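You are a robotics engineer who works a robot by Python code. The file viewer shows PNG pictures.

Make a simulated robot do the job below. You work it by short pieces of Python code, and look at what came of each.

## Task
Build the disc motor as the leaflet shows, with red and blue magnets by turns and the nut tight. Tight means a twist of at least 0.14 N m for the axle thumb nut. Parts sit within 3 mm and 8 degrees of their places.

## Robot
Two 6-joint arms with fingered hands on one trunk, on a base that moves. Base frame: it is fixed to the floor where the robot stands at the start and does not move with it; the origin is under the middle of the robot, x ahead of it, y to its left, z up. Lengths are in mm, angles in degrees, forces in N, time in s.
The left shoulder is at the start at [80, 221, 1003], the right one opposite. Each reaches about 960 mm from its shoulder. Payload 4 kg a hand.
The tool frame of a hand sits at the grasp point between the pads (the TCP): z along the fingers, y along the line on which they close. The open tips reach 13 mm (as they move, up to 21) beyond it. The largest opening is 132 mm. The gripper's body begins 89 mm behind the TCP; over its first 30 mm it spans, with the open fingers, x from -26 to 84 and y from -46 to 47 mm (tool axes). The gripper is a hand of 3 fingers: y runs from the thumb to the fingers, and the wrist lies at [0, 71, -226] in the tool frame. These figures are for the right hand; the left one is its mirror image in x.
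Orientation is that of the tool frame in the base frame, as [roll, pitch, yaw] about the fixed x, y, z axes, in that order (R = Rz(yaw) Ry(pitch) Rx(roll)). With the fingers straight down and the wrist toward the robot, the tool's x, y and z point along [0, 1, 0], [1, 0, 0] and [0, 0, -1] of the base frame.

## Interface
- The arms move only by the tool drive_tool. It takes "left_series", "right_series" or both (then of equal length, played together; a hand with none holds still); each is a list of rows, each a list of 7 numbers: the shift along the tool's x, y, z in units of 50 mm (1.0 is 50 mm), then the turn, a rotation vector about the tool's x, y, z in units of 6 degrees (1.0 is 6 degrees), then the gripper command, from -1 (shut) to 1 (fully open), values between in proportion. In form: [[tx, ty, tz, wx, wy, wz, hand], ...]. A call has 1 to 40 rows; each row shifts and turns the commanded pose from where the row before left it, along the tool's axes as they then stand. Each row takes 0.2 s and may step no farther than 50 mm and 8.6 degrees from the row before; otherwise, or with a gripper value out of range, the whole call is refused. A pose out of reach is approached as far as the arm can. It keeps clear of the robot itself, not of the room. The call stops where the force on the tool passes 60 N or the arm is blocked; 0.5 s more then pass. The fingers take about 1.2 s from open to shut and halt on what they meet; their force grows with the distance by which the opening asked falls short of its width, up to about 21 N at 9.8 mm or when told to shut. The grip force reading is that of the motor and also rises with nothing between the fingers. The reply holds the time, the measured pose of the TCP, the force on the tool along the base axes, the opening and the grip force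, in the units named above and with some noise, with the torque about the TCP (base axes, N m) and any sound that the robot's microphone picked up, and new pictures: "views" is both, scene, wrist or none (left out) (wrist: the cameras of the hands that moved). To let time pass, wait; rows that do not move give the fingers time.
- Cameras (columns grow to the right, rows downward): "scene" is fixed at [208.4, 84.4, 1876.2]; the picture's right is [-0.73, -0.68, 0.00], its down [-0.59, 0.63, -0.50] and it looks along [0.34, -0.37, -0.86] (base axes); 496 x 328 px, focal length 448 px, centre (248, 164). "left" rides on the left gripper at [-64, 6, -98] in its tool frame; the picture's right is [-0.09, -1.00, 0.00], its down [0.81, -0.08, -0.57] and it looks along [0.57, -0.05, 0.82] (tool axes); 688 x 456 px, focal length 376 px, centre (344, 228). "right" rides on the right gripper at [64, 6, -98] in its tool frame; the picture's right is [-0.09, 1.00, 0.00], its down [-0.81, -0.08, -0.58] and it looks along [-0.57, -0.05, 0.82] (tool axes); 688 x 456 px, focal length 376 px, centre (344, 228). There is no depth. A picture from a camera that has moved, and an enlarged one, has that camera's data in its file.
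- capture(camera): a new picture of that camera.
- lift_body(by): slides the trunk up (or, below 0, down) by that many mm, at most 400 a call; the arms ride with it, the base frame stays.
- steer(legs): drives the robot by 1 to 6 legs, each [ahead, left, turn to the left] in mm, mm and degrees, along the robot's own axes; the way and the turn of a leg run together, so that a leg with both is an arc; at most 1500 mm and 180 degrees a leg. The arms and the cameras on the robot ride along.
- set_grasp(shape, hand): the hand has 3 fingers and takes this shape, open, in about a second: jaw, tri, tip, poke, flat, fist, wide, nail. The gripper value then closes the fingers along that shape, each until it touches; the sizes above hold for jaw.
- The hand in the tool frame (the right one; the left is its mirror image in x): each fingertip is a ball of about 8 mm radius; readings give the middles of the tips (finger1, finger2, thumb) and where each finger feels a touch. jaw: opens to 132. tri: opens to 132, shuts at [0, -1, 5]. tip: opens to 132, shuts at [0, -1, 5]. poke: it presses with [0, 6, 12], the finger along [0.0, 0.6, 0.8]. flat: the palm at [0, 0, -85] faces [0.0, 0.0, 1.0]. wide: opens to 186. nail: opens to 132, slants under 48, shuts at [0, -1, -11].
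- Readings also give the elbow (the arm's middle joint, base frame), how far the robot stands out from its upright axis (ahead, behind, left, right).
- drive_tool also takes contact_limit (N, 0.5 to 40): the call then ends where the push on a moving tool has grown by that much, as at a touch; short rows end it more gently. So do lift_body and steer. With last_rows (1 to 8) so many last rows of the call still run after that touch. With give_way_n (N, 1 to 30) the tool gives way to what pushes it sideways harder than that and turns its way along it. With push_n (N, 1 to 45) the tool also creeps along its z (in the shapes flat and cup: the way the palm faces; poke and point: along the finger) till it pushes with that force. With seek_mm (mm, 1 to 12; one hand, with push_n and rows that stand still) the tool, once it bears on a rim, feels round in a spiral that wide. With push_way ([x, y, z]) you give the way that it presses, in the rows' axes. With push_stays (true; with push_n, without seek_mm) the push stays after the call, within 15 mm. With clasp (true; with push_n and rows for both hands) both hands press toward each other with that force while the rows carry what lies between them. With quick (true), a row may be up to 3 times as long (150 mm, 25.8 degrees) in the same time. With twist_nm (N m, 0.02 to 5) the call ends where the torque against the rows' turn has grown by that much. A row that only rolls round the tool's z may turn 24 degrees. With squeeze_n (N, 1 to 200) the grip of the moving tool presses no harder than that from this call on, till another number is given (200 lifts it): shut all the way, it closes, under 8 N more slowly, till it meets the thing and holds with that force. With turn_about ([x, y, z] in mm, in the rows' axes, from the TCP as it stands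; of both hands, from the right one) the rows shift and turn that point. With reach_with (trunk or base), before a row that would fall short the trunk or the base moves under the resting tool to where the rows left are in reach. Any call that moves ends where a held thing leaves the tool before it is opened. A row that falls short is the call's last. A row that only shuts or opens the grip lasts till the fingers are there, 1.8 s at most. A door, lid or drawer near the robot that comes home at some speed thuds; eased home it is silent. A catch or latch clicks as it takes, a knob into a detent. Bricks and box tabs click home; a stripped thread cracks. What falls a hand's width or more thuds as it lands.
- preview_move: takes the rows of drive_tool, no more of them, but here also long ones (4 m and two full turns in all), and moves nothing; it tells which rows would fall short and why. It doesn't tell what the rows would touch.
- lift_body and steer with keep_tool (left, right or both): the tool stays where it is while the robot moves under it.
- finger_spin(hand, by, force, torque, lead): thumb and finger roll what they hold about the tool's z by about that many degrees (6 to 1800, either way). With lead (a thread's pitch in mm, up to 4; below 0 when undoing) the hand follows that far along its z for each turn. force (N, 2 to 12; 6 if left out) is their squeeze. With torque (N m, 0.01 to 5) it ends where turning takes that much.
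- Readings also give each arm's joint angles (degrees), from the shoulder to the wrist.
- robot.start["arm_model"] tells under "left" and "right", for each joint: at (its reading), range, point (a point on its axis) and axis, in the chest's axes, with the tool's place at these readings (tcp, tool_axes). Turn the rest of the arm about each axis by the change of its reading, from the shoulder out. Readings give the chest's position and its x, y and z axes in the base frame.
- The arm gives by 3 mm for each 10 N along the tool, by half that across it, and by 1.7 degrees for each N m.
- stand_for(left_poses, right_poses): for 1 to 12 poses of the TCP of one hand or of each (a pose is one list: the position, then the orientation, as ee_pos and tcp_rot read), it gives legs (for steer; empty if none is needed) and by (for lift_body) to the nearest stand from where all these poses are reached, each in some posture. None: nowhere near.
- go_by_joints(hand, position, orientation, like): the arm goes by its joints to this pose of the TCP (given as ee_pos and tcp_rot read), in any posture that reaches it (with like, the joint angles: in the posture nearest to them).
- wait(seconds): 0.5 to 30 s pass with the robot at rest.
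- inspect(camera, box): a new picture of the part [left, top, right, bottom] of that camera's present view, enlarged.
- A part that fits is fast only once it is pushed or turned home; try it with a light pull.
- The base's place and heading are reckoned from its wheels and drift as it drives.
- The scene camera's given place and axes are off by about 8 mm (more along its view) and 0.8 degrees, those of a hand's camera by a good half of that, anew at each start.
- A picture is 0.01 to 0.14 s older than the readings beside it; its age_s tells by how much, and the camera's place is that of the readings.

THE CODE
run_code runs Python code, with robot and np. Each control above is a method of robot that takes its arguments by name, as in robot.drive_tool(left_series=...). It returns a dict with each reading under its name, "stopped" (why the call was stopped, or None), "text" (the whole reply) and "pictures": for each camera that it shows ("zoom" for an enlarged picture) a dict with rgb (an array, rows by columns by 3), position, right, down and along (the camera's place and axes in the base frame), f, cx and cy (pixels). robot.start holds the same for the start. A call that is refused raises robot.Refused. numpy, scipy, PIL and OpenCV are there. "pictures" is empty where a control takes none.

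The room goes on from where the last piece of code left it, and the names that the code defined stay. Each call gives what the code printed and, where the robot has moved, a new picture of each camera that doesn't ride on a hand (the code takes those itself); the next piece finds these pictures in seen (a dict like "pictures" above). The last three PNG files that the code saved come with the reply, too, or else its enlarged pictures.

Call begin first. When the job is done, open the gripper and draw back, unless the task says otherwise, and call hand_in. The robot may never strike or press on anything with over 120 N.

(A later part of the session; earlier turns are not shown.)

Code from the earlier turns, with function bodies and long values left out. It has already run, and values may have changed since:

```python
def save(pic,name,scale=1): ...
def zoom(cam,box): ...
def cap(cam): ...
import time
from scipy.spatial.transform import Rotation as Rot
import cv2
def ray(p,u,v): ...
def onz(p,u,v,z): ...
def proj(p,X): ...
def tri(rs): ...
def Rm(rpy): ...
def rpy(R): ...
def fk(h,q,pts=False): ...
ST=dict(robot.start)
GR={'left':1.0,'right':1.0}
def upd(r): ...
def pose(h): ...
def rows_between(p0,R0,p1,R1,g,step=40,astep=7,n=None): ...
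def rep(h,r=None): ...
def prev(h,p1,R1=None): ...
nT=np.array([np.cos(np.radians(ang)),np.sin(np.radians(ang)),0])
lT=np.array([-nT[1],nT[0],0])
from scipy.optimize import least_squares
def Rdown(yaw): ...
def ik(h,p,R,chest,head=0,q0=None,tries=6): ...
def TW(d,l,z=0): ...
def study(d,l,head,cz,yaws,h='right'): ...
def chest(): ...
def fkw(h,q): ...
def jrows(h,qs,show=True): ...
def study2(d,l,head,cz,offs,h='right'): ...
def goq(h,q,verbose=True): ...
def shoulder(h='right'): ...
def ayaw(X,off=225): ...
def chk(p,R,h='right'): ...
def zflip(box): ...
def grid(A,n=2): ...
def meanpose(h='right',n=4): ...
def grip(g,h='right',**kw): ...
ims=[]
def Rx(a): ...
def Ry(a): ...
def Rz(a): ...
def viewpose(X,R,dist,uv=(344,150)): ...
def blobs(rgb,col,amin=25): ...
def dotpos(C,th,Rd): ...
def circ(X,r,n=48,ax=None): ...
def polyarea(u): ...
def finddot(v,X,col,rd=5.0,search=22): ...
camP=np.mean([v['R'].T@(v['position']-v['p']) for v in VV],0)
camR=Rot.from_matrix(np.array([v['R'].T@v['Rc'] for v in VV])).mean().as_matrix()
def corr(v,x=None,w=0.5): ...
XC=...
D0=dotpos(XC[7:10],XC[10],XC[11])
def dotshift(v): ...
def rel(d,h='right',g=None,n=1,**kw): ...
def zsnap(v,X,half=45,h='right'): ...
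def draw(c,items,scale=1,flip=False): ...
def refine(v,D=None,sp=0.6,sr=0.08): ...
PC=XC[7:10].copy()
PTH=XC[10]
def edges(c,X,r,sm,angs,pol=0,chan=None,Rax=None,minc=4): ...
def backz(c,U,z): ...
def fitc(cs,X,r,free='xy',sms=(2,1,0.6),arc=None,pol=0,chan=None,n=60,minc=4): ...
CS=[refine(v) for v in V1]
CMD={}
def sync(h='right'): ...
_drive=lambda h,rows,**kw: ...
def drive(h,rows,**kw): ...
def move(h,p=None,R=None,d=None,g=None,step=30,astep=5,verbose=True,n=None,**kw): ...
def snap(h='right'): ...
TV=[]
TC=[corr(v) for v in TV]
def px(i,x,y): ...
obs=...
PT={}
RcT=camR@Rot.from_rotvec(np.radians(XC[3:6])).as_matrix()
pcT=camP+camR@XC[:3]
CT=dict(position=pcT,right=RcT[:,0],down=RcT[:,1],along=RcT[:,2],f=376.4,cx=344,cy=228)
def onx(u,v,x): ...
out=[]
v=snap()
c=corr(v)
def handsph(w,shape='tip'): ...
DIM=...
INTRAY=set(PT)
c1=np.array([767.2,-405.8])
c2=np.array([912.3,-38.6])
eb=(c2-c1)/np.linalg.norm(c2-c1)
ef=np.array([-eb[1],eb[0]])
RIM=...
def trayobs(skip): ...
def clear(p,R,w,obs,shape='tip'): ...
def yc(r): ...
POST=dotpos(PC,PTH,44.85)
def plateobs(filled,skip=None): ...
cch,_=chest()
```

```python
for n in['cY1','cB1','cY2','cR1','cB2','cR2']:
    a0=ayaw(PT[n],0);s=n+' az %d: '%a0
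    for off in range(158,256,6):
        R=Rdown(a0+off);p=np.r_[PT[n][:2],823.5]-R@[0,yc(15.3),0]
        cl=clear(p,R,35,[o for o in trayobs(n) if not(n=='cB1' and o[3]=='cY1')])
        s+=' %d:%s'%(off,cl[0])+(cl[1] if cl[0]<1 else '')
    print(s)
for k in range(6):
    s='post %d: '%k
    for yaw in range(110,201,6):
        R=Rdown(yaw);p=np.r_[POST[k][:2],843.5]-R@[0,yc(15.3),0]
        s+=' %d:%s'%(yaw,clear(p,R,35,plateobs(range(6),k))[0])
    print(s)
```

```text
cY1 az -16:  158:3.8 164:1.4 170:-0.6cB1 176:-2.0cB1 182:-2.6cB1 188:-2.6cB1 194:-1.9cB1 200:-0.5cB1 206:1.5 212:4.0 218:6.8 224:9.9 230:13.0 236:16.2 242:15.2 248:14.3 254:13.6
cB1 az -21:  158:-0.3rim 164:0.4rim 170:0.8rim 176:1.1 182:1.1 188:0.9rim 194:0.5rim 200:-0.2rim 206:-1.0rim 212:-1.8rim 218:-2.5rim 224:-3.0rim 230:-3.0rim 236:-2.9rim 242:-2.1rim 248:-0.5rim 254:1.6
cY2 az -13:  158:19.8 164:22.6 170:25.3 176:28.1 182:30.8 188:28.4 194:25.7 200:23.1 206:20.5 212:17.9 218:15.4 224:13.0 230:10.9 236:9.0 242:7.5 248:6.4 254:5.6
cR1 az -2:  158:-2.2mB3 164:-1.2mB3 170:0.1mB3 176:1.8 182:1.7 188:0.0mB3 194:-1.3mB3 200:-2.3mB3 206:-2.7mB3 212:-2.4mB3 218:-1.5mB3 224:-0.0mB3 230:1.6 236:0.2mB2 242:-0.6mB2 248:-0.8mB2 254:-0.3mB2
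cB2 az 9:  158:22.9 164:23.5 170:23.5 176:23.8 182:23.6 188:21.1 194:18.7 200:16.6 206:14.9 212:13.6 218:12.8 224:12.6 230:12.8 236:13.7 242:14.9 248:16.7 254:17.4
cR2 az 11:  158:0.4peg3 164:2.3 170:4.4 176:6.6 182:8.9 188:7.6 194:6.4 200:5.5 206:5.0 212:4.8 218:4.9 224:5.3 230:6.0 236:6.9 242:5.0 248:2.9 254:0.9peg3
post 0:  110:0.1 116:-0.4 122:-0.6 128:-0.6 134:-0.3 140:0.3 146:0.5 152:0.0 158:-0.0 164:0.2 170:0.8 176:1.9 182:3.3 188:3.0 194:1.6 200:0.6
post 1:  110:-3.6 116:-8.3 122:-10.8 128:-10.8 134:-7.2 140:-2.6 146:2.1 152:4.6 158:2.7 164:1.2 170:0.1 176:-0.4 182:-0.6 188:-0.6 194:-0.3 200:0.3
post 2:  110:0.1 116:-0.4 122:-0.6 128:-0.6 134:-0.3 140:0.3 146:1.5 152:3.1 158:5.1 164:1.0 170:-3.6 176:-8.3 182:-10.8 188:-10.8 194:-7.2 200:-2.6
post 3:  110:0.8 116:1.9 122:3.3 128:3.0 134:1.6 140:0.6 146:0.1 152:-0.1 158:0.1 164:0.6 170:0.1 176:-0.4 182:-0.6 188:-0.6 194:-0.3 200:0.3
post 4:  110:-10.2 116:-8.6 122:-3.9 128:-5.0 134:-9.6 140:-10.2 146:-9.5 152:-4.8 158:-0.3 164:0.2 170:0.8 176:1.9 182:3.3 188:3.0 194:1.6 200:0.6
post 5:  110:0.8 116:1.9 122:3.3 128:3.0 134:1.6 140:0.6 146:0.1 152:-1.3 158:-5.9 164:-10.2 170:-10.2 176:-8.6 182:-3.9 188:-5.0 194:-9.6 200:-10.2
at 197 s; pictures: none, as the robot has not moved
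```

```python
def fit5(c,X,A,circles,free=(0,1,2,3,4),sms=(1.5,0.8,0.5),n=72,prior=None,verbose=False):
    """pose of a round part: centre X of its reference face, axes A (z up); circles: (r,dz,arc,pol)"""
    x=np.r_[np.array(X,float),0,0];free=list(free);x0=x.copy()
    def AX(x): return Rot.from_rotvec(np.radians([x[3],x[4],0])).as_matrix()@A
    o=np.array(c['position'])
    for sm in sms:
        Ax=AX(x);t=Ax.T@(o-x[:3]);a0=np.arctan2(t[1],t[0]);Ds=[]
        for r,dz,arc,pol in circles:
            m=n if arc is None else max(8,int(n*(arc[1]-arc[0])/360))
            angs=a0+np.radians(np.linspace(*(arc or(0,360)),m,endpoint=arc is not None))
            U=edges(c,x[:3]+Ax[:,2]*dz,r,sm,angs,pol,None,Ax,minc=2)
            Ds.append(np.array(c['along'])+np.outer((U[:,0]-c['cx'])/c['f'],c['right'])+np.outer((U[:,1]-c['cy'])/c['f'],c['down']))
        def res(y,split=False):
            xx=x.copy();xx[free]=y;Ax=AX(xx);out=[]
            for (r,dz,arc,pol),D in zip(circles,Ds):
                cc=xx[:3]+Ax[:,2]*dz;P=o+D*(((cc-o)@Ax[:,2])/(D@Ax[:,2]))[:,None]
                out.append(np.linalg.norm(P-cc,axis=1)-r)
            if split: return out
            if prior is not None: out.append((xx-x0)*np.array(prior))
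            return np.concatenate(out)
        s=least_squares(res,x[free],loss='cauchy',f_scale=max(0.06,sm/7));x[free]=s.x
    q=[(round(float(np.median(e)),2),int((abs(e)<0.15).sum())) if len(e) else None for e in res(s.x,True)]
    return x[:3],AX(x),q
def tiltof(A): return np.degrees([A[0,2],A[1,2]])
def draw5(c,X,A,circles,col=(0,255,0),im=None):
    im=c['rgb'].copy() if im is None else im
    for cc in circles:
        r,dz=cc[:2];u=proj(c,X+A[:,2]*dz+circ([0,0,0],r,48)@A.T)-0.5
        for q in u: cv2.circle(im,tuple(int(round(a*16)) for a in q),18,col,-1,cv2.LINE_AA,4)
    return im
def flip(im): return np.ascontiguousarray(im[::-1,::-1])
def gw(w): return float(np.clip(w/66-1,-1,1))
def lift(by):
    r=upd(robot.lift_body(by=by));sync('right');sync('left');print('trunk',ST['chest position'],r['stopped'])
def travel(p,R,z=925,g=None):
    """up, across, down"""
    p0,R0=CMD['right']
    if p0[2]<z-1: 
        r=move('right',np.r_[p0[:2],z],verbose=False,step=25)
        if r['stopped']: raise Exception('stopped')
    zz=max(z,p[2]);k=chk(np.r_[p[:2],zz],R);k2=chk(p,R)
    if not k or not k2: raise Exception('no ik %s %s'%(k,k2))
    p0,R0=CMD['right'];rows=rows_between(p0,R0,np.r_[p[:2],zz],R,GR['right'] if g is None else g,35,5)
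    t=robot.preview_move(right_series=rows[:40])['text']
    if not t.startswith('every row'): raise Exception(t)
    r=move('right',np.r_[p[:2],zz],R,g=g,step=35,astep=5,verbose=False)
    if r['stopped']: raise Exception('stopped')
    if p[2]<zz-0.5:
        r=move('right',p,verbose=False,step=20)
        if r['stopped']: raise Exception('stopped')
    rep('right',r)
lift(80)
n='cY2';R=Rdown(ayaw(PT[n],205));p=np.r_[PT[n][:2],850]-R@[0,yc(15.3),0]
travel(p,R,g=gw(42))
v=snap();c=corr(v);z=zsnap(c,np.r_[PT[n][:2],818],65)
f=fitc(z,np.r_[PT[n][:2],823],15.3,'xyr',arc=(70,290));print(f)
f2=fitc(z,f[0][:3],8.2,'r',sms=(1,.5));print(f2)
print(fitc(z,f[0][:3]-[0,0,18],f[0][3],'z',arc=(-60,60),sms=(2,1,.5)))
save(grid([flip(c['rgb']),flip(draw5(z,f[0][:3],np.eye(3),[(f[0][3],0),(f2[0][3],0),(f[0][3],-18)]))]),'a.png')
```

```text
trunk [143.3, 73.1, 1373.8] None
right pos [ 674.5 -284.6  847.6] rot [ 179.9   -0.3 -169.4] F [ 0.2 -0.1  0.3] M [ 0.01 -0.03  0.02] w 40.4 gf 0.0 stop None t 202.3
(array([ 676.46, -281.42,  823.  ,   14.97]), 0.025, 1.0)
(array([ 676.46, -281.42,  823.  ,    8.18]), 0.046, 0.78)
(array([ 676.46, -281.42,  803.08,   14.97]), 0.025, 1.0)
at 203 s; pictures: scene, a.png
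```

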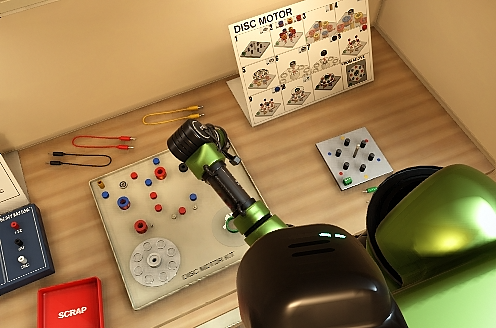

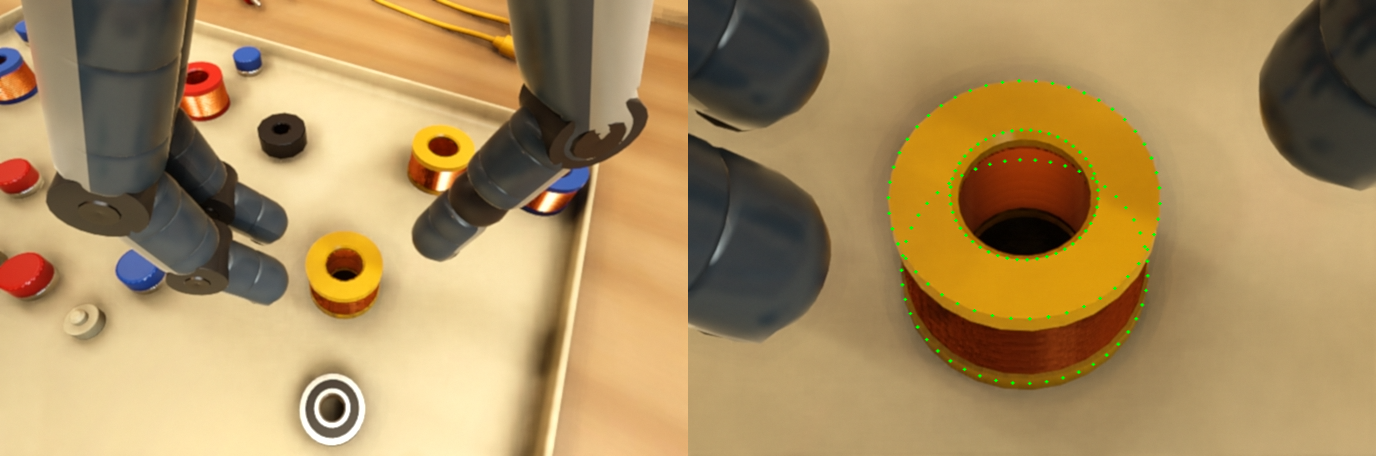

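```python
def tool(c):
    Rc=np.array([c['right'],c['down'],c['along']]).T;Rt=Rc@RcT.T
    return c['position']-Rt@pcT,Rt
def intool(c,X):
    pt,Rt=tool(c);return Rt.T@(X-pt)
COIL=[(14.96,0,(60,300),0),(8.18,0,None,0),(14.96,-20,(-55,55),0)]
X,A,q=fit5(z,f[0][:3],np.eye(3),COIL,free=(0,1,2));print(X,q,intool(c,X),tool(c)[0],CMD['right'][0])
X5,A5,q=fit5(z,X,np.eye(3),COIL);print(X5,tiltof(A5),q)
want=np.array([0,yc(15),0.0]);pt,Rt=tool(c)
d=Rt@(intool(c,X)-want);print(d)
move('right',d=d+[0,0,14],g=gw(38),step=10)
v=snap();c=corr(v);z=zsnap(c,X-[0,0,6],75)
X,A,q=fit5(z,X,np.eye(3),COIL,free=(0,1,2),sms=(2.5,1.2,0.6));print(X,q,intool(c,X))
save(grid([flip(c['rgb']),flip(draw5(z,X,A,COIL))]),'a.png')
```

```text
[ 676.49 -281.44  823.01] [(-0.0, 43), (-0.01, 63), (0.01, 22)] [-2.71  2.73 24.86] [ 674.42 -284.65  847.88] [ 675.29 -284.06  850.  ]
[ 677.12 -281.37  822.43] [1.71 0.13] [(0.03, 41), (-0.08, 55), (-0.01, 22)]
[  2.38   1.55 -24.87]
right pos [ 677.2 -282.8  838.3] rot [ 179.9   -0.2 -169.3] F [-0.3  0.2  0.7] M [-0.02  0.01  0.01] w 36.6 gf 0.1 stop None t 203.5
[ 676.88 -281.49  823.27] [(-0.0, 42), (-0.02, 55), (0.02, 22)] [ 0.08  1.42 14.84]
at 204 s; pictures: scene, a.png
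```

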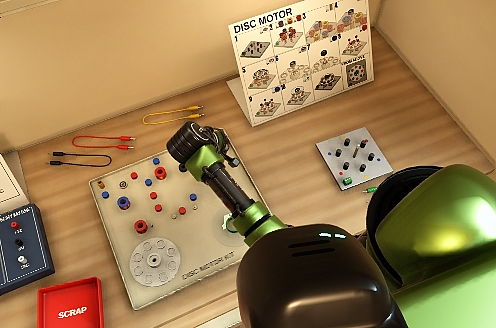

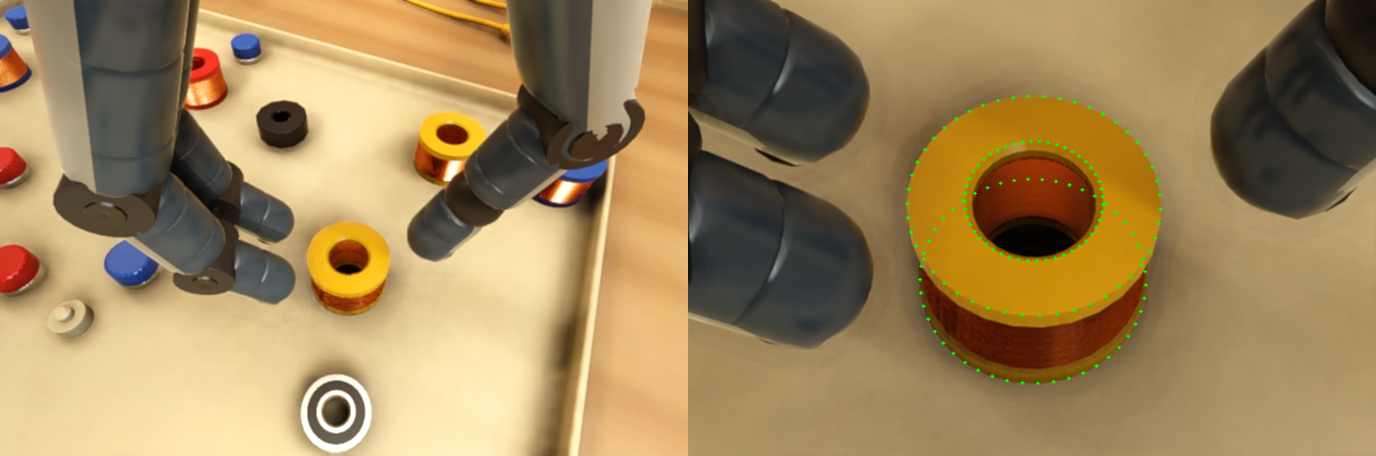

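```python
r=move('right',d=[0,0,-15.3],step=5,contact_limit=3)
v=snap();c=corr(v);z0=zsnap(c,X-[0,0,6],80)
Xa,Aa,q=fit5(z0,X,np.eye(3),COIL,sms=(2,1,.5));print(intool(c,Xa),tiltof(Aa),q)
r=grip(-1,squeeze_n=8);rep('right',r);print(ST['right_fingertips'],[k for k in r if 'touch' in k],[l for l in r['text'].split('\n') if 'touch' in l])
r=move('right',d=[0,0,16],step=8)
v=snap();c=corr(v);pt,Rt=tool(c);z=zsnap(c,pt-[0,0,6],80)
Xb,Ab,q=fit5(z,pt+Rt@intool(z0,Xa),np.eye(3),COIL,sms=(2,1,.5));print(intool(c,Xb),tiltof(Ab),q)
save(grid([flip(draw5(z0,Xa,Aa,COIL)),flip(draw5(z,Xb,Ab,COIL))]),'a.png')
```

```text
right pos [ 675.3 -284.3  822.7] rot [ 179.9   -0.2 -169.3] F [-0.7 -0.3  0.6] M [ 0.01 -0.02 -0.01] w 37.7 gf 0.1 stop None t 205.4
[-0.69  1.56 -0.8 ] [ 1.27 -0.22] [(0.03, 43), (-0.04, 58), (-0.01, 22)]
right pos [ 675.2 -284.2  822.5] rot [ 179.9   -0.2 -169.3] F [-1.   0.2  0.7] M [ 0.    0.05 -0.03] w 22.9 gf 7.7 stop None t 207.5
[[12.2, 19.1, 5.1], [-12.3, 19.4, 5.6], [-0.4, -19.7, 4.1]] ['right_touch'] ['right_touch: [[9.0, 14.1, 5.1], [-7.9, 15.6, 5.2], [-0.7, -13.0, 4.0]]']
right pos [ 676.9 -283.8  837.5] rot [ 179.9   -0.2 -169.3] F [ 1.  -0.1 -0.2] M [0.02 0.   0.01] w 22.9 gf 8.2 stop None t 208.4
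[-2.66  2.47  1.56] [-1.94  0.24] [(0.18, 22), (-0.01, 55), (-0.01, 15)]
at 209 s; pictures: scene, a.png
```

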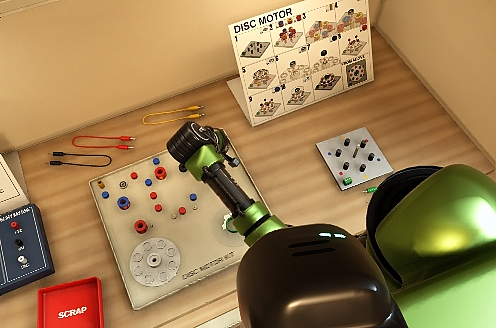

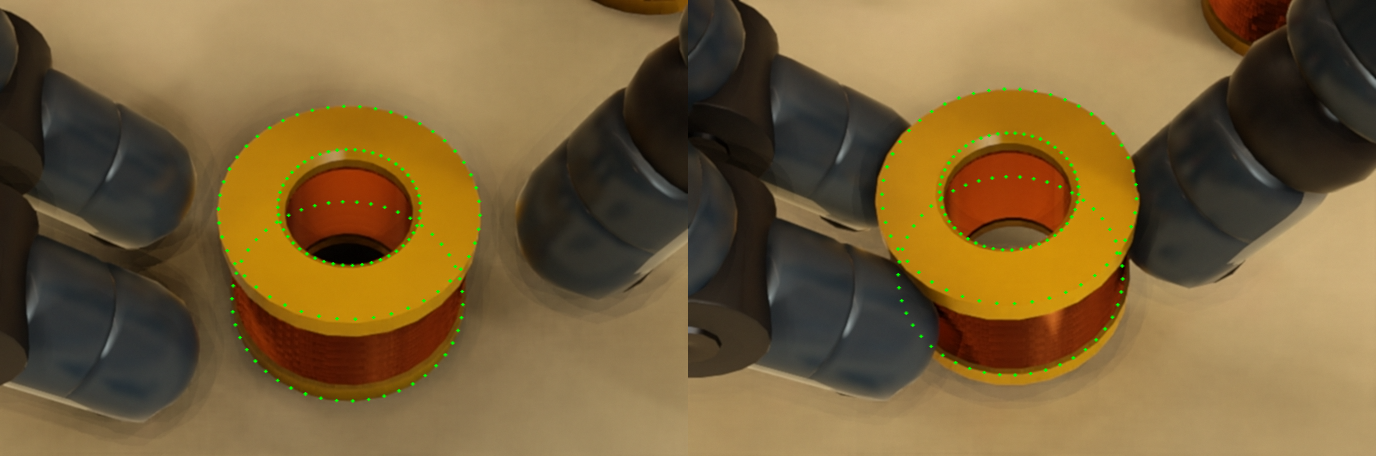

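```python
from scipy.optimize import minimize
def fitm(c,X,A,circles,free=(0,1,2,3,4),spread=(1.2,1.2,0.8,2.5,2.5),N=14,sms=(1.2,0.6,0.35),seed=0,prior=None):
    rs=np.random.RandomState(seed);best=None
    for i in range(N):
        d=np.zeros(5) if i==0 else rs.randn(5)*np.array(spread)
        m=np.zeros(5);m[list(free)]=1;d*=m
        if i>=N*2//3 and best is not None: X0,A0=best[1],best[2];d*=0.5
        else: X0,A0=X,A
        try: Xi,Ai,q=fit5(c,X0+d[:3],Rot.from_rotvec(np.radians([d[3],d[4],0])).as_matrix()@A0,circles,free,sms,n=60,prior=prior)
        except Exception as e: continue
        sc=sum(k[1] for k in q if k)
        if best is None or sc>best[0]: best=(sc,Xi,Ai,q)
    return best[1:]
COIL=[(14.96,0,None,0),(8.18,0,None,0),(14.96,-20,(-60,60),0),(14.96,-2.5,(-60,60),0)]
t=time.time()
Xa,Aa,q=fitm(z0,Xa,np.eye(3),COIL);print(intool(z0,Xa),tiltof(Aa),q)
Xb,Ab,q=fitm(z,pt+Rt@np.array([-0.5,1.5,-0.5]),np.eye(3),COIL);print(intool(c,Xb),tiltof(Ab),q,time.time()-t)
save(grid([flip(draw5(z0,Xa,Aa,COIL)),flip(draw5(z,Xb,Ab,COIL))]),'a.png')
```

```text
[-0.33  1.63 -1.  ] [ 0.01 -0.26] [(0.01, 60), (-0.02, 53), (-0.01, 20), (0.22, 3)]
[-0.4   2.95 -1.59] [-0.03  1.98] [(0.01, 53), (-0.01, 60), (-0.02, 18), (0.24, 4)] 5.770928621292114
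at 209 s; pictures: a.png
```

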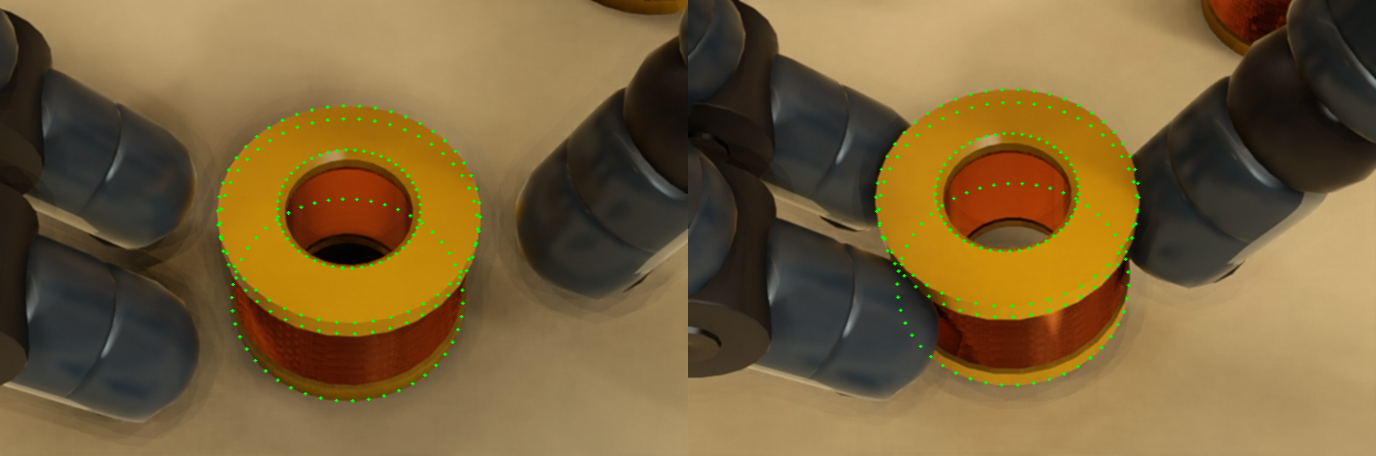

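```python
COIL=[(14.96,0,None,0),(8.18,0,None,0),(14.96,-20,(-60,60),0),(14.96,-3.0,(-60,60),0)]
HELD={}
def sethold(c,X,A):
    pt,Rt=tool(c);HELD['X']=Rt.T@(X-pt);HELD['a']=Rt.T@A[:,2]
    print('held at',HELD['X'],'tilt in tool',np.degrees(HELD['a'][:2]))
def upright(yaw):
    R=Rdown(yaw);a=R@HELD['a'];w=np.cross(a,[0,0,1.]);return Rot.from_rotvec(w/(np.linalg.norm(w)+1e-12)*np.arcsin(np.linalg.norm(w))).as_matrix()@R
def Afrom(a):
    w=np.cross([0,0,1.],a);return Rot.from_rotvec(w/(np.linalg.norm(w)+1e-12)*np.arcsin(min(1,np.linalg.norm(w)))).as_matrix()
def measure_held(c,model,half=80,dzc=-6,**kw):
    pt,Rt=tool(c);X0=pt+Rt@HELD['X'];z=zsnap(c,X0+[0,0,dzc],half)
    X,A,q=fitm(z,X0,Afrom(Rt@HELD['a']),model,**kw);print('fit',q,'tilt',tiltof(A));sethold(c,X,A)
    return X,A,flip(draw5(z,X,A,model))
def hidden(c,X,r,extra=()):
    pt,Rt=tool(c);S=handsph(ST['right_grip_width']+1,'nail' if ST['right_shape']=='nail' else 'tip');C=np.c_[pt+S[:,:3]@Rt.T,S[:,3]]
    if len(extra): C=np.vstack([C,np.array(extra)])
    P=circ(X,r,12);o=c['position'];D=P-o;L=np.linalg.norm(D,axis=1);D/=L[:,None]
    t=(C[:,:3]-o)@D.T;d2=((C[:,:3]-o)**2).sum(1)[:,None]-t**2
    return (((d2<(C[:,3:4]+0.5)**2)&(t<L[None,:])).any(0)).mean()
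def feats():
    F=[('dot%d'%k,D0[k],4.65,0,None) for k in range(6)]+[('post%d'%k,np.r_[POST[k][:2],833.9],5.25,-1,(-110,110)) for k in range(6)]+[('axle',np.r_[PC[:2],872.45],2.97,-1,None)]
    return F
def locate(v,F=None,extra=(),sp=(1.5,1.5,0.7),sr=0.1,sm0=3.0,show=False):
    c=corr(v) if 'Rc' in v else v;ob=[];ims=[]
    for name,X,r,pol,arc in (F or feats()):
        u=proj(c,X)
        if not(16<u[0]<672 and 16<u[1]<440) or hidden(c,X,r,extra)>0.2: continue
        z=zsnap(c,X,max(38,int(376*(r+6)/np.linalg.norm(X-c['position']))))
        f,e,frac=fitc(z,X,r,'xy',sms=(sm0,1.5,0.8,0.4),pol=pol,arc=arc,minc=1.5)
        if frac>0.65: ob.append((name,X,proj(c,f[:3]),f[:2]-X[:2]))
        if show: ims.append(cv2.resize(flip(draw5(z,f[:3],np.eye(3),[(r,0)],(0,255,0) if frac>0.65 else (255,0,255))),(344,228)))
    Rc=np.array([c['right'],c['down'],c['along']]).T
    def mk(x):
        R2=Rot.from_rotvec(np.radians(x[3:])).as_matrix()@Rc;o=dict(c);o.update(position=c['position']+x[:3],right=R2[:,0],down=R2[:,1],along=R2[:,2]);return o
    if show and ims: save(grid(ims,4),'feat.png')
    if len(ob)<1: c=dict(c);c['n']=0;print('no features');return c
    rs=lambda x:np.concatenate([proj(mk(x),X)-u for n_,X,u,_ in ob])
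    s=least_squares(lambda x:np.r_[rs(x)/0.3,x[:3]/np.array(sp),x[3:]/sr],np.zeros(6),loss='soft_l1')
    o=mk(s.x);o['n']=len(ob);o['dx']=s.x
    print('located by',[b[0] for b in ob],'dx',s.x,'res px',np.round(np.abs(rs(s.x)).max(),2))
    return o
sethold(c,Xb,Ab)
k=0;R=upright(184);top=np.r_[POST[k][:2],834+20+12]
travel(top-R@HELD['X'],R,z=925)
v=snap();pt,Rt=tool(corr(v));Xh=pt+Rt@HELD['X']
c=locate(v,extra=[np.r_[Xh-[0,0,5],15],np.r_[Xh-[0,0,15],15]],show=True)
X,A,im=measure_held(c,COIL,N=6)
print('bottom centre - post',X-A[:,2]*20-np.r_[POST[k][:2],834])
save(grid([flip(c['rgb']),im]),'a.png')
```

```text
held at [-0.4   2.95 -1.59] tilt in tool [-0.13  2.02]
right pos [ 470.4 -608.5  864.2] rot [ 178.1   -0.2 -176.2] F [-0.2 -0.7 -0.8] M [ 0.   -0.01 -0.01] w 22.6 gf 8.5 stop None t 215.4
located by ['post2', 'post5'] dx [ 0.01  0.51 -0.47 -0.01  0.    0.07] res px 0.11
fit [(0.02, 57), (-0.03, 49), (-0.02, 16), (0.01, 15)] tilt [ 0.26 -1.39]
held at [-0.43  2.05 -1.77] tilt in tool [0.05 0.39]
bottom centre - post [-1.72  0.63 11.47]
at 216 s; pictures: scene, feat.png, a.png
```

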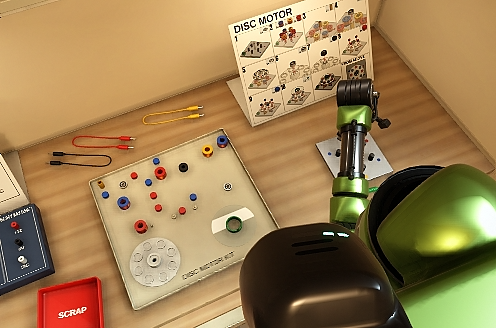

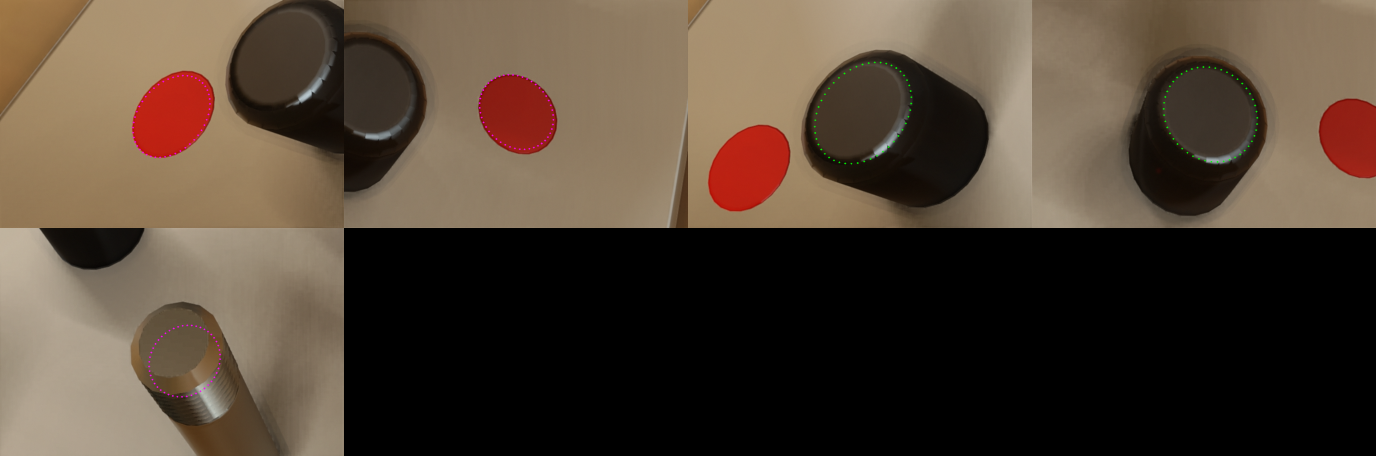

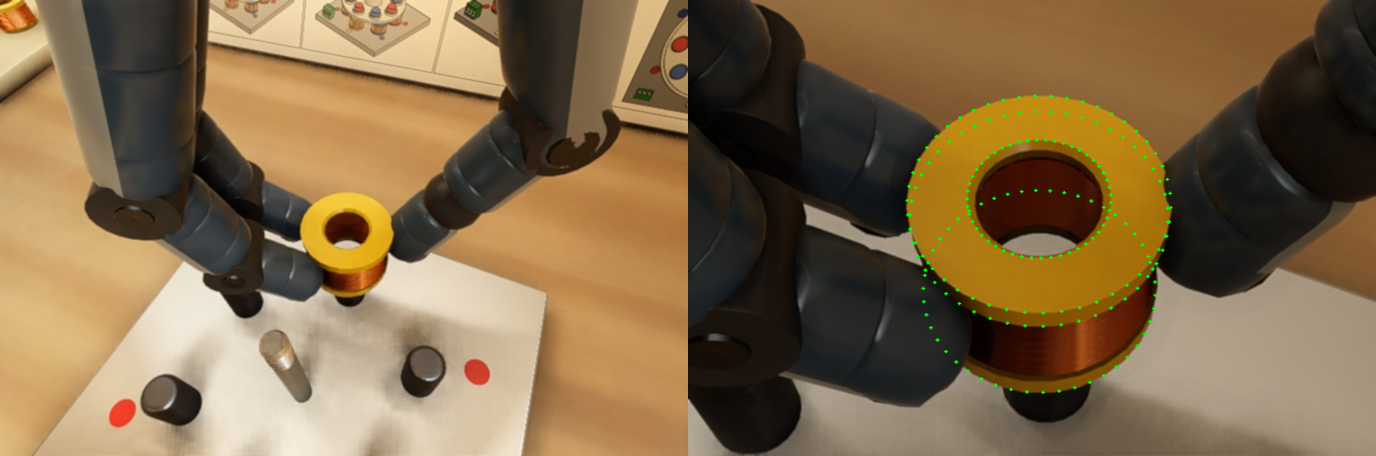

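```python
def feats():
    F=[('dot%d'%k,D0[k],4.95,0,None) for k in range(6)]+[('post%d'%k,np.r_[POST[k][:2],833.9],5.25,-1,(-110,110)) for k in range(6)]
    return F
def heldsph(c,r,h):
    pt,Rt=tool(c);Xh=pt+Rt@HELD['X'];return [np.r_[Xh-[0,0,dz],r] for dz in np.linspace(min(h/2,4),h-min(h/2,4),3)]
def align(target,model,h,r,yaw,gap,F=None,N=6,half=80,fixtilt=True,loc=None):
    """bring the held part's bottom centre to gap above target"""
    v=snap();c0=corr(v)
    c=locate(v,F,extra=heldsph(c0,r,h)) if loc is None else loc(v)
    X,A,im=measure_held(c,model,N=N,half=half,dzc=-h/3)
    B=X-A[:,2]*h;e=B-np.array(target);print('bottom - target',e)
    pt,Rt=tool(c);p0,R0=CMD['right']
    dR=Afrom(A[:,2]).T if fixtilt else np.eye(3)
    Bn=pt+dR@(B-pt)
    d=np.array(target)+[0,0,gap]-Bn
    return c,e,p0+d,dR@R0,im
tg=np.r_[POST[0][:2],834]
c,e,p1,R1,im=align(tg,COIL,20,15,184,5)
move('right',p1,R1,step=5)
c,e,p1,R1,im=align(tg,COIL,20,15,184,3)
save(grid([flip(c['rgb']),im]),'a.png')
```

```text
located by ['dot2', 'dot5', 'post2', 'post5'] dx [-0.05  0.57 -0.08 -0.11 -0.02  0.06] res px 0.76
fit [(0.01, 57), (-0.03, 50), (-0.02, 16), (0.01, 19)] tilt [ 0.21 -1.25]
held at [-0.44  2.05 -1.75] tilt in tool [0.07 0.42]
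bottom - target [-1.81  0.56 11.87]
right pos [ 472.5 -609.2  857.2] rot [ 179.     0.  -176.2] F [-1.1  0.2 -0.6] M [-0.02  0.   -0.01] w 22.6 gf 8.1 stop None t 217.4
located by ['dot2', 'dot5', 'post2', 'post5'] dx [ 0.32  0.77 -0.05 -0.19 -0.04  0.09] res px 0.66
fit [(0.01, 57), (-0.03, 52), (-0.02, 16), (0.01, 16)] tilt [-0.05 -0.42]
held at [-0.42  2.06 -1.78] tilt in tool [0.04 0.38]
bottom - target [ 0.93 -0.55  5.34]
at 218 s; pictures: scene, a.png
```

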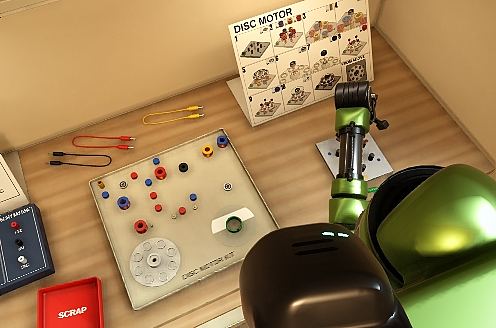

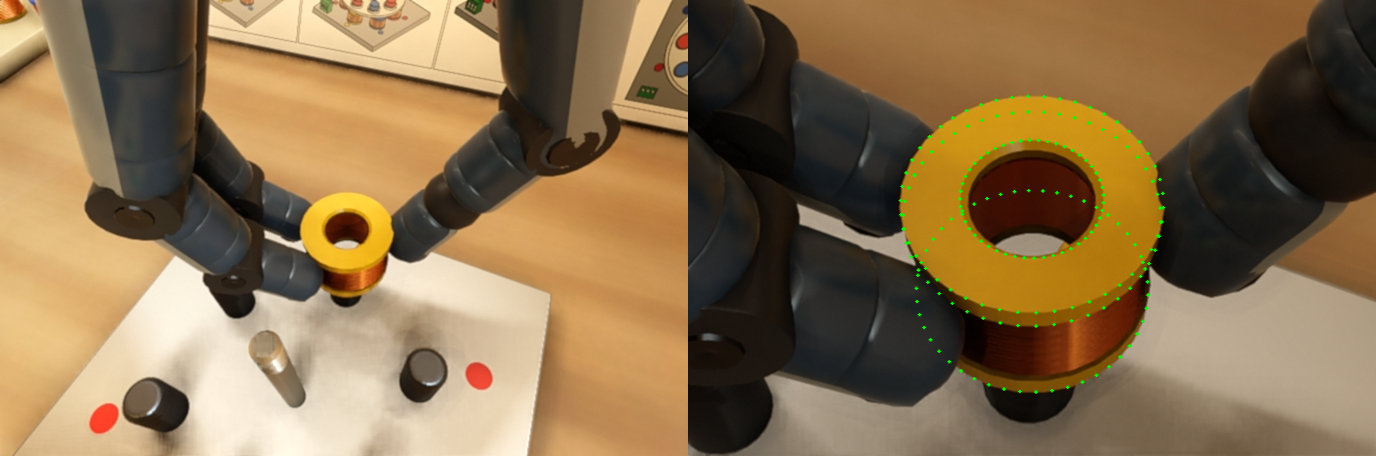

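```python
p0=CMD['right'][0];p1[:2]=p0[:2]+0.7*(p1[:2]-p0[:2])
move('right',p1,R1,step=5)
r=move('right',d=[0,0,-12],step=2,contact_limit=3)
v=snap();c=locate(v,extra=heldsph(corr(v),15,20));X,A,im=measure_held(c,COIL,N=6);print(X-A[:,2]*20-tg)
save(grid([flip(c['rgb']),im]),'a.png')
```

```text
right pos [ 471.9 -608.6  855.2] rot [ 179.6   -0.1 -176.1] F [ 0.  -0.6 -0.3] M [ 0.    0.01 -0.02] w 22.6 gf 7.7 stop None t 218.5
right pos [ 471.6 -608.1  843.6] rot [ 179.6   -0.1 -176.1] F [1.2 0.  1.2] M [-0.02  0.   -0.02] w 22.6 gf 7.7 stop None t 220.2
located by ['dot2', 'dot5', 'post2', 'post5'] dx [-0.14  0.7   0.11 -0.13 -0.02 -0.02] res px 1.22
fit [(0.02, 57), (-0.03, 56), (-0.01, 16), (0.02, 17)] tilt [-1.48  0.3 ]
held at [-0.49  2.03 -1.74] tilt in tool [1.53 0.61]
[ 0.12  0.26 -9.02]
at 221 s; pictures: scene, a.png
```

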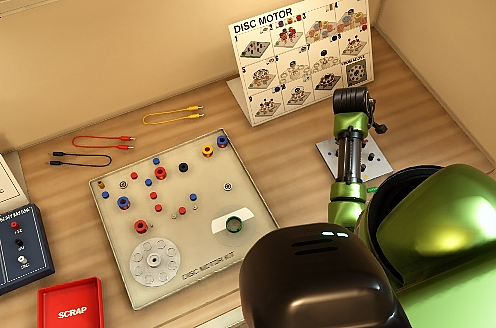

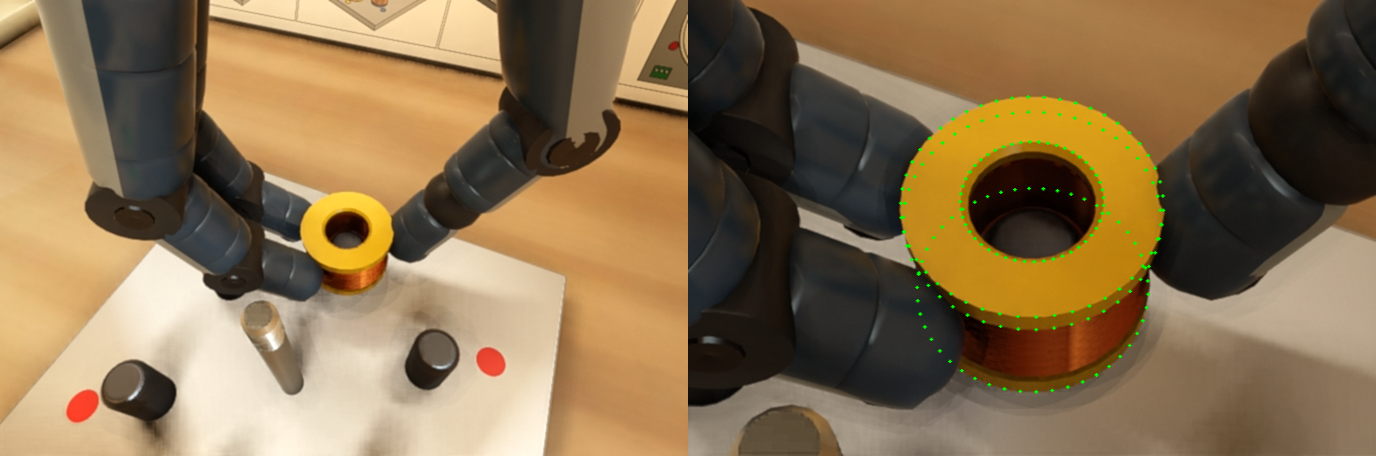

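```python
r=move('right',d=[0,0,-6],step=2,contact_limit=3)
r=grip(gw(34));rep('right',r);print([l for l in r['text'].split('\n') if 'sound' in l or 'touch' in l])
r=move('right',d=[0,0,45],step=10)
v=snap();c=locate(v);z=zsnap(c,np.r_[POST[0][:2],826],60)
X,A,q=fitm(z,np.r_[POST[0][:2],833],np.eye(3),COIL,N=6);print(X,X[:2]-POST[0][:2],tiltof(A),q)
save(grid([flip(c['rgb']),flip(draw5(z,X,A,COIL))]),'a.png')
```

```text
right pos [ 472.7 -607.   837.7] rot [ 179.6   -0.1 -176.1] F [ 0.2  0.1 -0.7] M [0.01 0.02 0.  ] w 23.0 gf 8.0 stop None t 221.7
right pos [ 472.8 -606.9  838. ] rot [ 179.6   -0.1 -176.1] F [ 0.3  0.2 -0.5] M [-0.02  0.02 -0.04] w 33.8 gf 0.0 stop None t 222.8
[]
right pos [ 470.8 -607.9  882.6] rot [ 179.7   -0.1 -176.1] F [ 0.4  0.2 -0.5] M [0.01 0.02 0.01] w 34.2 gf 0.1 stop None t 224.3
located by ['dot2', 'dot5', 'post0', 'post2', 'post5'] dx [ 0.08  0.45 -0.52 -0.13 -0.01  0.05] res px 0.9
[ 472.91 -605.71  831.88] [0.71 0.28] [-0.04  0.14] [(0.01, 58), (-0.02, 60), (0.0, 20), (0.03, 19)]
at 225 s; pictures: scene, a.png
```

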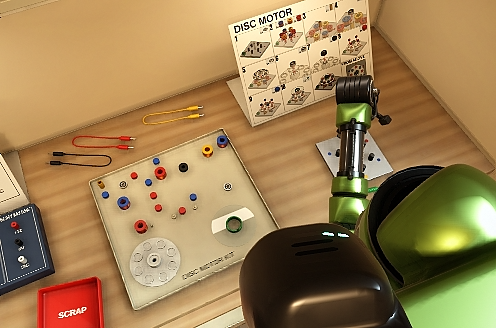

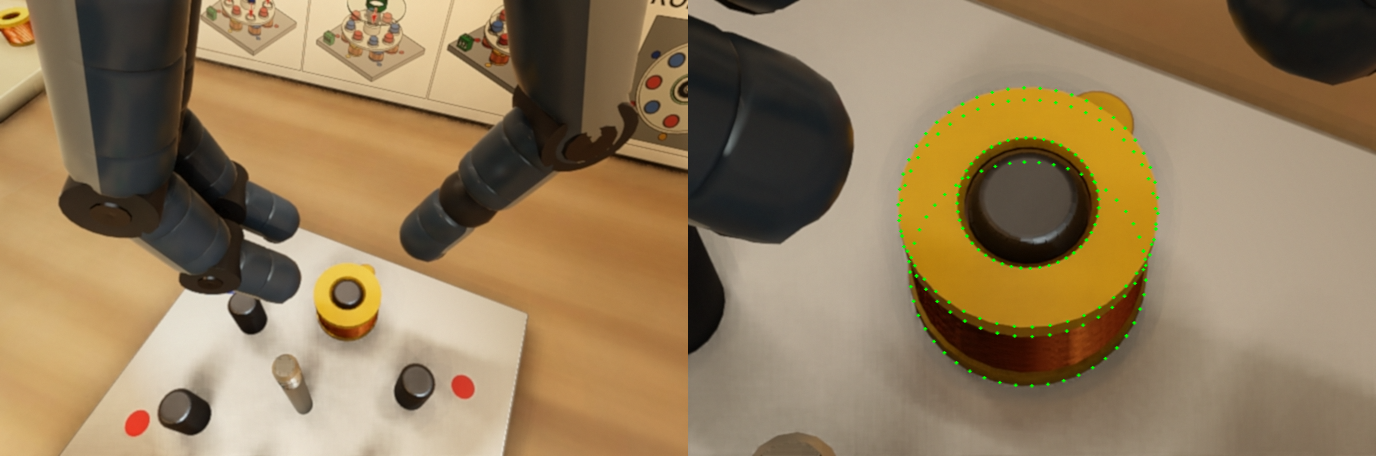

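```python
def pick(n,off,model,r,h,ztop,ztool,w,sq=8,half=75,yaw=None,hover=28,shape='tip',wopen=None,up=16,N=5):
    """ztool: where the part's top face should be in the tool frame"""
    R=Rdown(ayaw(PT[n],off) if yaw is None else yaw);want=np.array([0,yc(r),ztool])
    top=np.r_[PT[n][:2],ztop];p=top-R@want
    print('clearance',clear(p,R,w,trayobs(n),shape))
    travel(p+[0,0,hover],R,g=gw(wopen or w+4))
    X=top
    for gap in(12,None):
        v=snap();c=corr(v);z=zsnap(c,X-[0,0,h/3],half)
        X,A,q=fitm(z,X,np.eye(3),model,free=(0,1,2),N=N,sms=(2.0,1,0.5,0.35));print('seen',X,q,'in tool',intool(c,X))
        im0=flip(draw5(z,X,A,model))
        if q[0][1]<0.45*60*(1 if model[0][2] is None else (model[0][2][1]-model[0][2][0])/360) or abs(X[2]-ztop)>3.5:
            save(grid([flip(c['rgb']),im0]),'a.png');raise Exception('poor fit')
        pt,Rt=tool(c);d=Rt@(intool(c,X)-want)
        if gap: move('right',d=d+[0,0,gap],g=gw(w),step=10,verbose=False)
    if np.linalg.norm(d[:2])>0.4: move('right',d=np.r_[d[:2]*0.8,0],verbose=False)
    rr=move('right',d=[0,0,d[2]],step=4,contact_limit=3)
    if rr['stopped']:
        save(grid([flip(cap('right')['rgb']),im0]),'a.png');raise Exception('touched on the way down')
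    rr=grip(-1,squeeze_n=sq);rep('right',rr);print(rr.get('right_touch'))
    rr=move('right',d=[0,0,up],step=6)
    INTRAY.discard(n)
    HELD['X']=want+[-0.4,0.8,-0.3];HELD['a']=np.array([0,0,-1.])
    v=snap();c=corr(v);X,A,im=measure_held(c,model,half=half,dzc=-h/3,N=12)
    save(grid([im0,im]),'a.png')
def tohover(tg,h,yaw,gap=12):
    R=upright(yaw);travel(np.array(tg)+[0,0,h+gap]-R@HELD['X'],R,z=925)
def put(tg,model,h,r,yaw,depth,F=None,half=80,lim=3,tol=0.45,loc=None):
    for it in range(5):
        c,e,p1,R1,im=align(tg,model,h,r,yaw,3,F,half=half,loc=loc)
        if c.get('n',1)<1 or np.linalg.norm(e[:2])>6:
            save(grid([flip(c['rgb']),im]),'b.png');raise Exception('target not confirmed')
        if it>0 and np.linalg.norm(e[:2])<tol and e[2]<6: break
        p0=CMD['right'][0]
        if it>0: p1[:2]=p0[:2]+0.65*(p1[:2]-p0[:2])
        move('right',p1,R1,step=5,verbose=False)
    gap=e[2] if (np.linalg.norm(e[:2])<tol and e[2]<6) else 3
    rr=move('right',d=[0,0,-gap-depth],step=2,contact_limit=lim)
    v=snap();c=locate(v,F,extra=heldsph(corr(v),r,h)) if loc is None else loc(v)
    X,A,im=measure_held(c,model,N=8,half=half,dzc=-h/3);e=X-A[:,2]*h-tg;print('now bottom - target',e)
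    save(grid([flip(c['rgb']),im]),'b.png')
    return rr['stopped'],e
def letgo(w,up=45):
    rr=grip(gw(w));rep('right',rr);print([l for l in rr['text'].split('\n') if 'sound' in l or 'touch' in l])
    rr=move('right',d=[0,0,up],step=10)
def checkcoil(k):
    v=snap();c=locate(v);z=zsnap(c,np.r_[POST[k][:2],826],60)
    X,A,q=fitm(z,np.r_[POST[k][:2],832],np.eye(3),COIL,N=6);print('coil',k,X,X[:2]-POST[k][:2],tiltof(A),q)
    save(grid([flip(c['rgb']),flip(draw5(z,X,A,COIL))]),'c.png')
pick('cY1',232,COIL,15,20,823,-0.8,37)
```

```text
clearance (13.9, 'cB1')
right pos [ 745.7 -325.5  848.9] rot [ 179.7   -0.3 -144.2] F [ 0.3 -0.1 -0.2] M [ 0.02 -0.01  0.  ] w 41.9 gf 0.1 stop None t 230.6
seen [ 745.58 -323.85  823.64] [(0.01, 60), (-0.01, 60), (-0.01, 20), (0.04, 20)] in tool [-0.29  1.16 25.25]
seen [ 744.99 -323.11  823.59] [(0.0, 59), (-0.02, 59), (-0.0, 20), (0.02, 20)] in tool [-0.33  1.03 11.38]
right pos [ 746.3 -325.9  822.9] rot [ 179.6   -0.3 -144.3] F [0.  0.1 0.9] M [ 0.02 -0.01 -0.02] w 37.6 gf 0.0 stop None t 234.1
right pos [ 746.2 -326.   822.8] rot [ 179.6   -0.2 -144.3] F [ 0.2 -0.3  0.9] M [ 0.03  0.01 -0.01] w 23.6 gf 7.9 stop None t 235.3
[[9.5, 14.5, 5.0], [-7.5, 15.6, 5.2], [-0.6, -12.6, 3.8]]
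right pos [ 746.5 -326.3  838.7] rot [ 179.7   -0.2 -144.4] F [-0.4 -0.4 -0.1] M [ 0.    0.04 -0.01] w 22.7 gf 7.7 stop None t 236.4
fit [(0.01, 57), (-0.01, 60), (-0.03, 17), (0.03, 18)] tilt [-0.5   1.19]
held at [-0.69  3.43 -0.56] tilt in tool [-0.15  1.5 ]
at 237 s; pictures: scene, a.png
```

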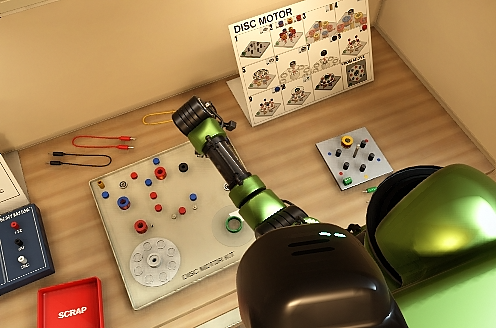

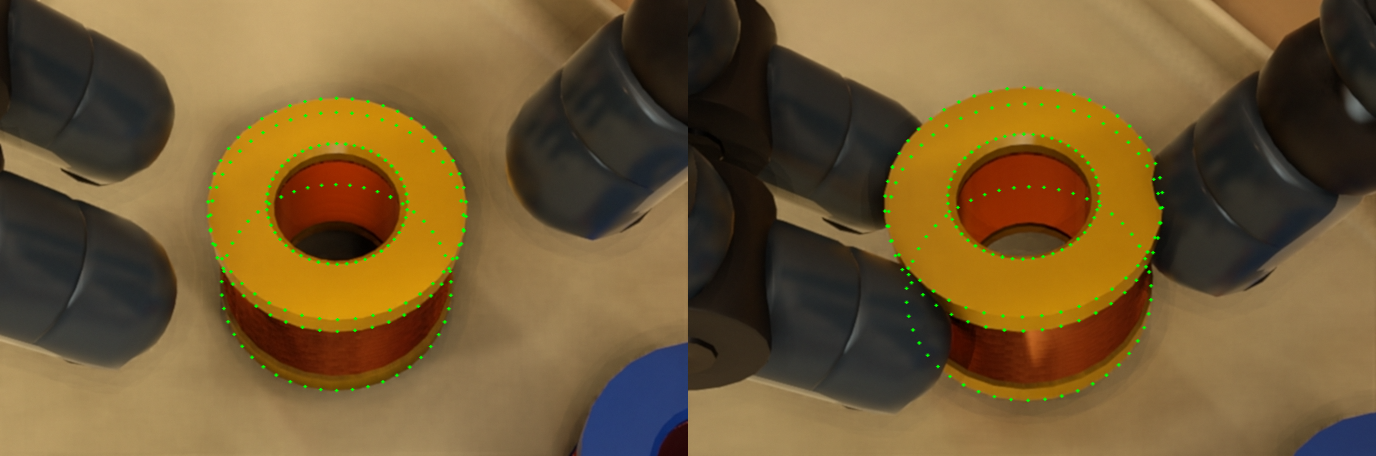

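```python
def tohover(tg,h,yaw,gap=12,z=912):
    R=upright(yaw);travel(np.array(tg)+[0,0,h+gap]-R@HELD['X'],R,z=z)
FILLED=[0]
def placecoil(k,yaw,depth):
    tg=np.r_[POST[k][:2],834];R=upright(yaw)
    print('clearance',clear(tg+[0,0,20-depth]-R@HELD['X'],R,34,plateobs(FILLED,k)))
    tohover(tg,20,yaw)
    st,e=put(tg,COIL,20,15,yaw,depth)
    if st or e[2]>-6 or np.linalg.norm(e[:2])>1.6: print('NOT RELEASED');return
    letgo(33,up=30+depth);FILLED.append(k);checkcoil(k)
placecoil(3,125,14)
```

```text
clearance (7.6, 'post2')
right pos [ 386.1 -568.   866.3] rot [178.7  -0.2 125. ] F [-0.1  0.  -1.5] M [-0.01  0.02  0.  ] w 22.1 gf 7.9 stop None t 243.9
located by ['dot2', 'dot3', 'dot5', 'post4', 'post5'] dx [-0.21  0.36 -0.03 -0.02 -0.03  0.03] res px 0.49
fit [(0.02, 54), (-0.02, 57), (-0.03, 17), (0.03, 19)] tilt [ 0.12 -0.59]
held at [-0.74  2.98 -0.4 ] tilt in tool [-0.53  1.09]
bottom - target [-2.16  0.87 12.89]
located by ['dot2', 'dot3', 'dot5', 'post4', 'post5'] dx [-0.75  0.33 -0.15 -0.02  0.01  0.03] res px 0.25
fit [(0.02, 55), (-0.02, 58), (-0.02, 17), (0.02, 16)] tilt [0.25 0.13]
held at [-0.72  2.99 -0.44] tilt in tool [-0.53  1.14]
bottom - target [-0.56 -0.42  2.87]
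located by ['dot2', 'dot3', 'dot5', 'post4', 'post5'] dx [-0.47 -0.12  0.09 -0.03  0.01  0.03] res px 0.25
fit [(0.02, 55), (-0.02, 58), (-0.03, 17), (0.03, 18)] tilt [-0.02 -0.15]
held at [-0.74  2.98 -0.4 ] tilt in tool [-0.51  1.2 ]
bottom - target [-0.19  0.38  3.32]
right pos [ 389.9 -567.1  841.4] rot [178.7   0.4 125. ] F [ 0.3 -0.3  0.1] M [-0.02  0.02 -0.01] w 21.9 gf 7.5 stop None t 249.0
located by ['dot2', 'dot3', 'dot5', 'post4', 'post5'] dx [-0.48 -0.85 -0.99 -0.01  0.05  0.07] res px 0.33
fit [(0.02, 56), (-0.02, 60), (-0.03, 17), (0.02, 17)] tilt [-1.54  1.1 ]
held at [-0.55  2.72 -0.3 ] tilt in tool [1.39 0.68]
now bottom - target [  0.49  -0.12 -14.31]
right pos [ 389.5 -567.   841.1] rot [178.6   0.4 125. ] F [ 0.2  0.6 -0.1] M [-0.01  0.02  0.  ] w 32.6 gf 0.1 stop None t 250.6
[]
right pos [ 389.9 -568.7  883.1] rot [178.6   0.4 125. ] F [-0.1  0.   0.5] M [ 0.01  0.05 -0.01] w 32.5 gf 0.1 stop None t 252.1
located by ['dot2', 'dot3', 'dot5', 'post2', 'post3', 'post4', 'post5'] dx [-0.55  0.37 -0.61 -0.11  0.01  0.03] res px 0.38
coil 3 [ 391.33 -566.81  832.05] [-0.03  0.31] [-0.07  0.19] [(0.01, 60), (-0.03, 60), (0.01, 20), (0.04, 20)]
at 253 s; pictures: scene, b.png, c.png
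```

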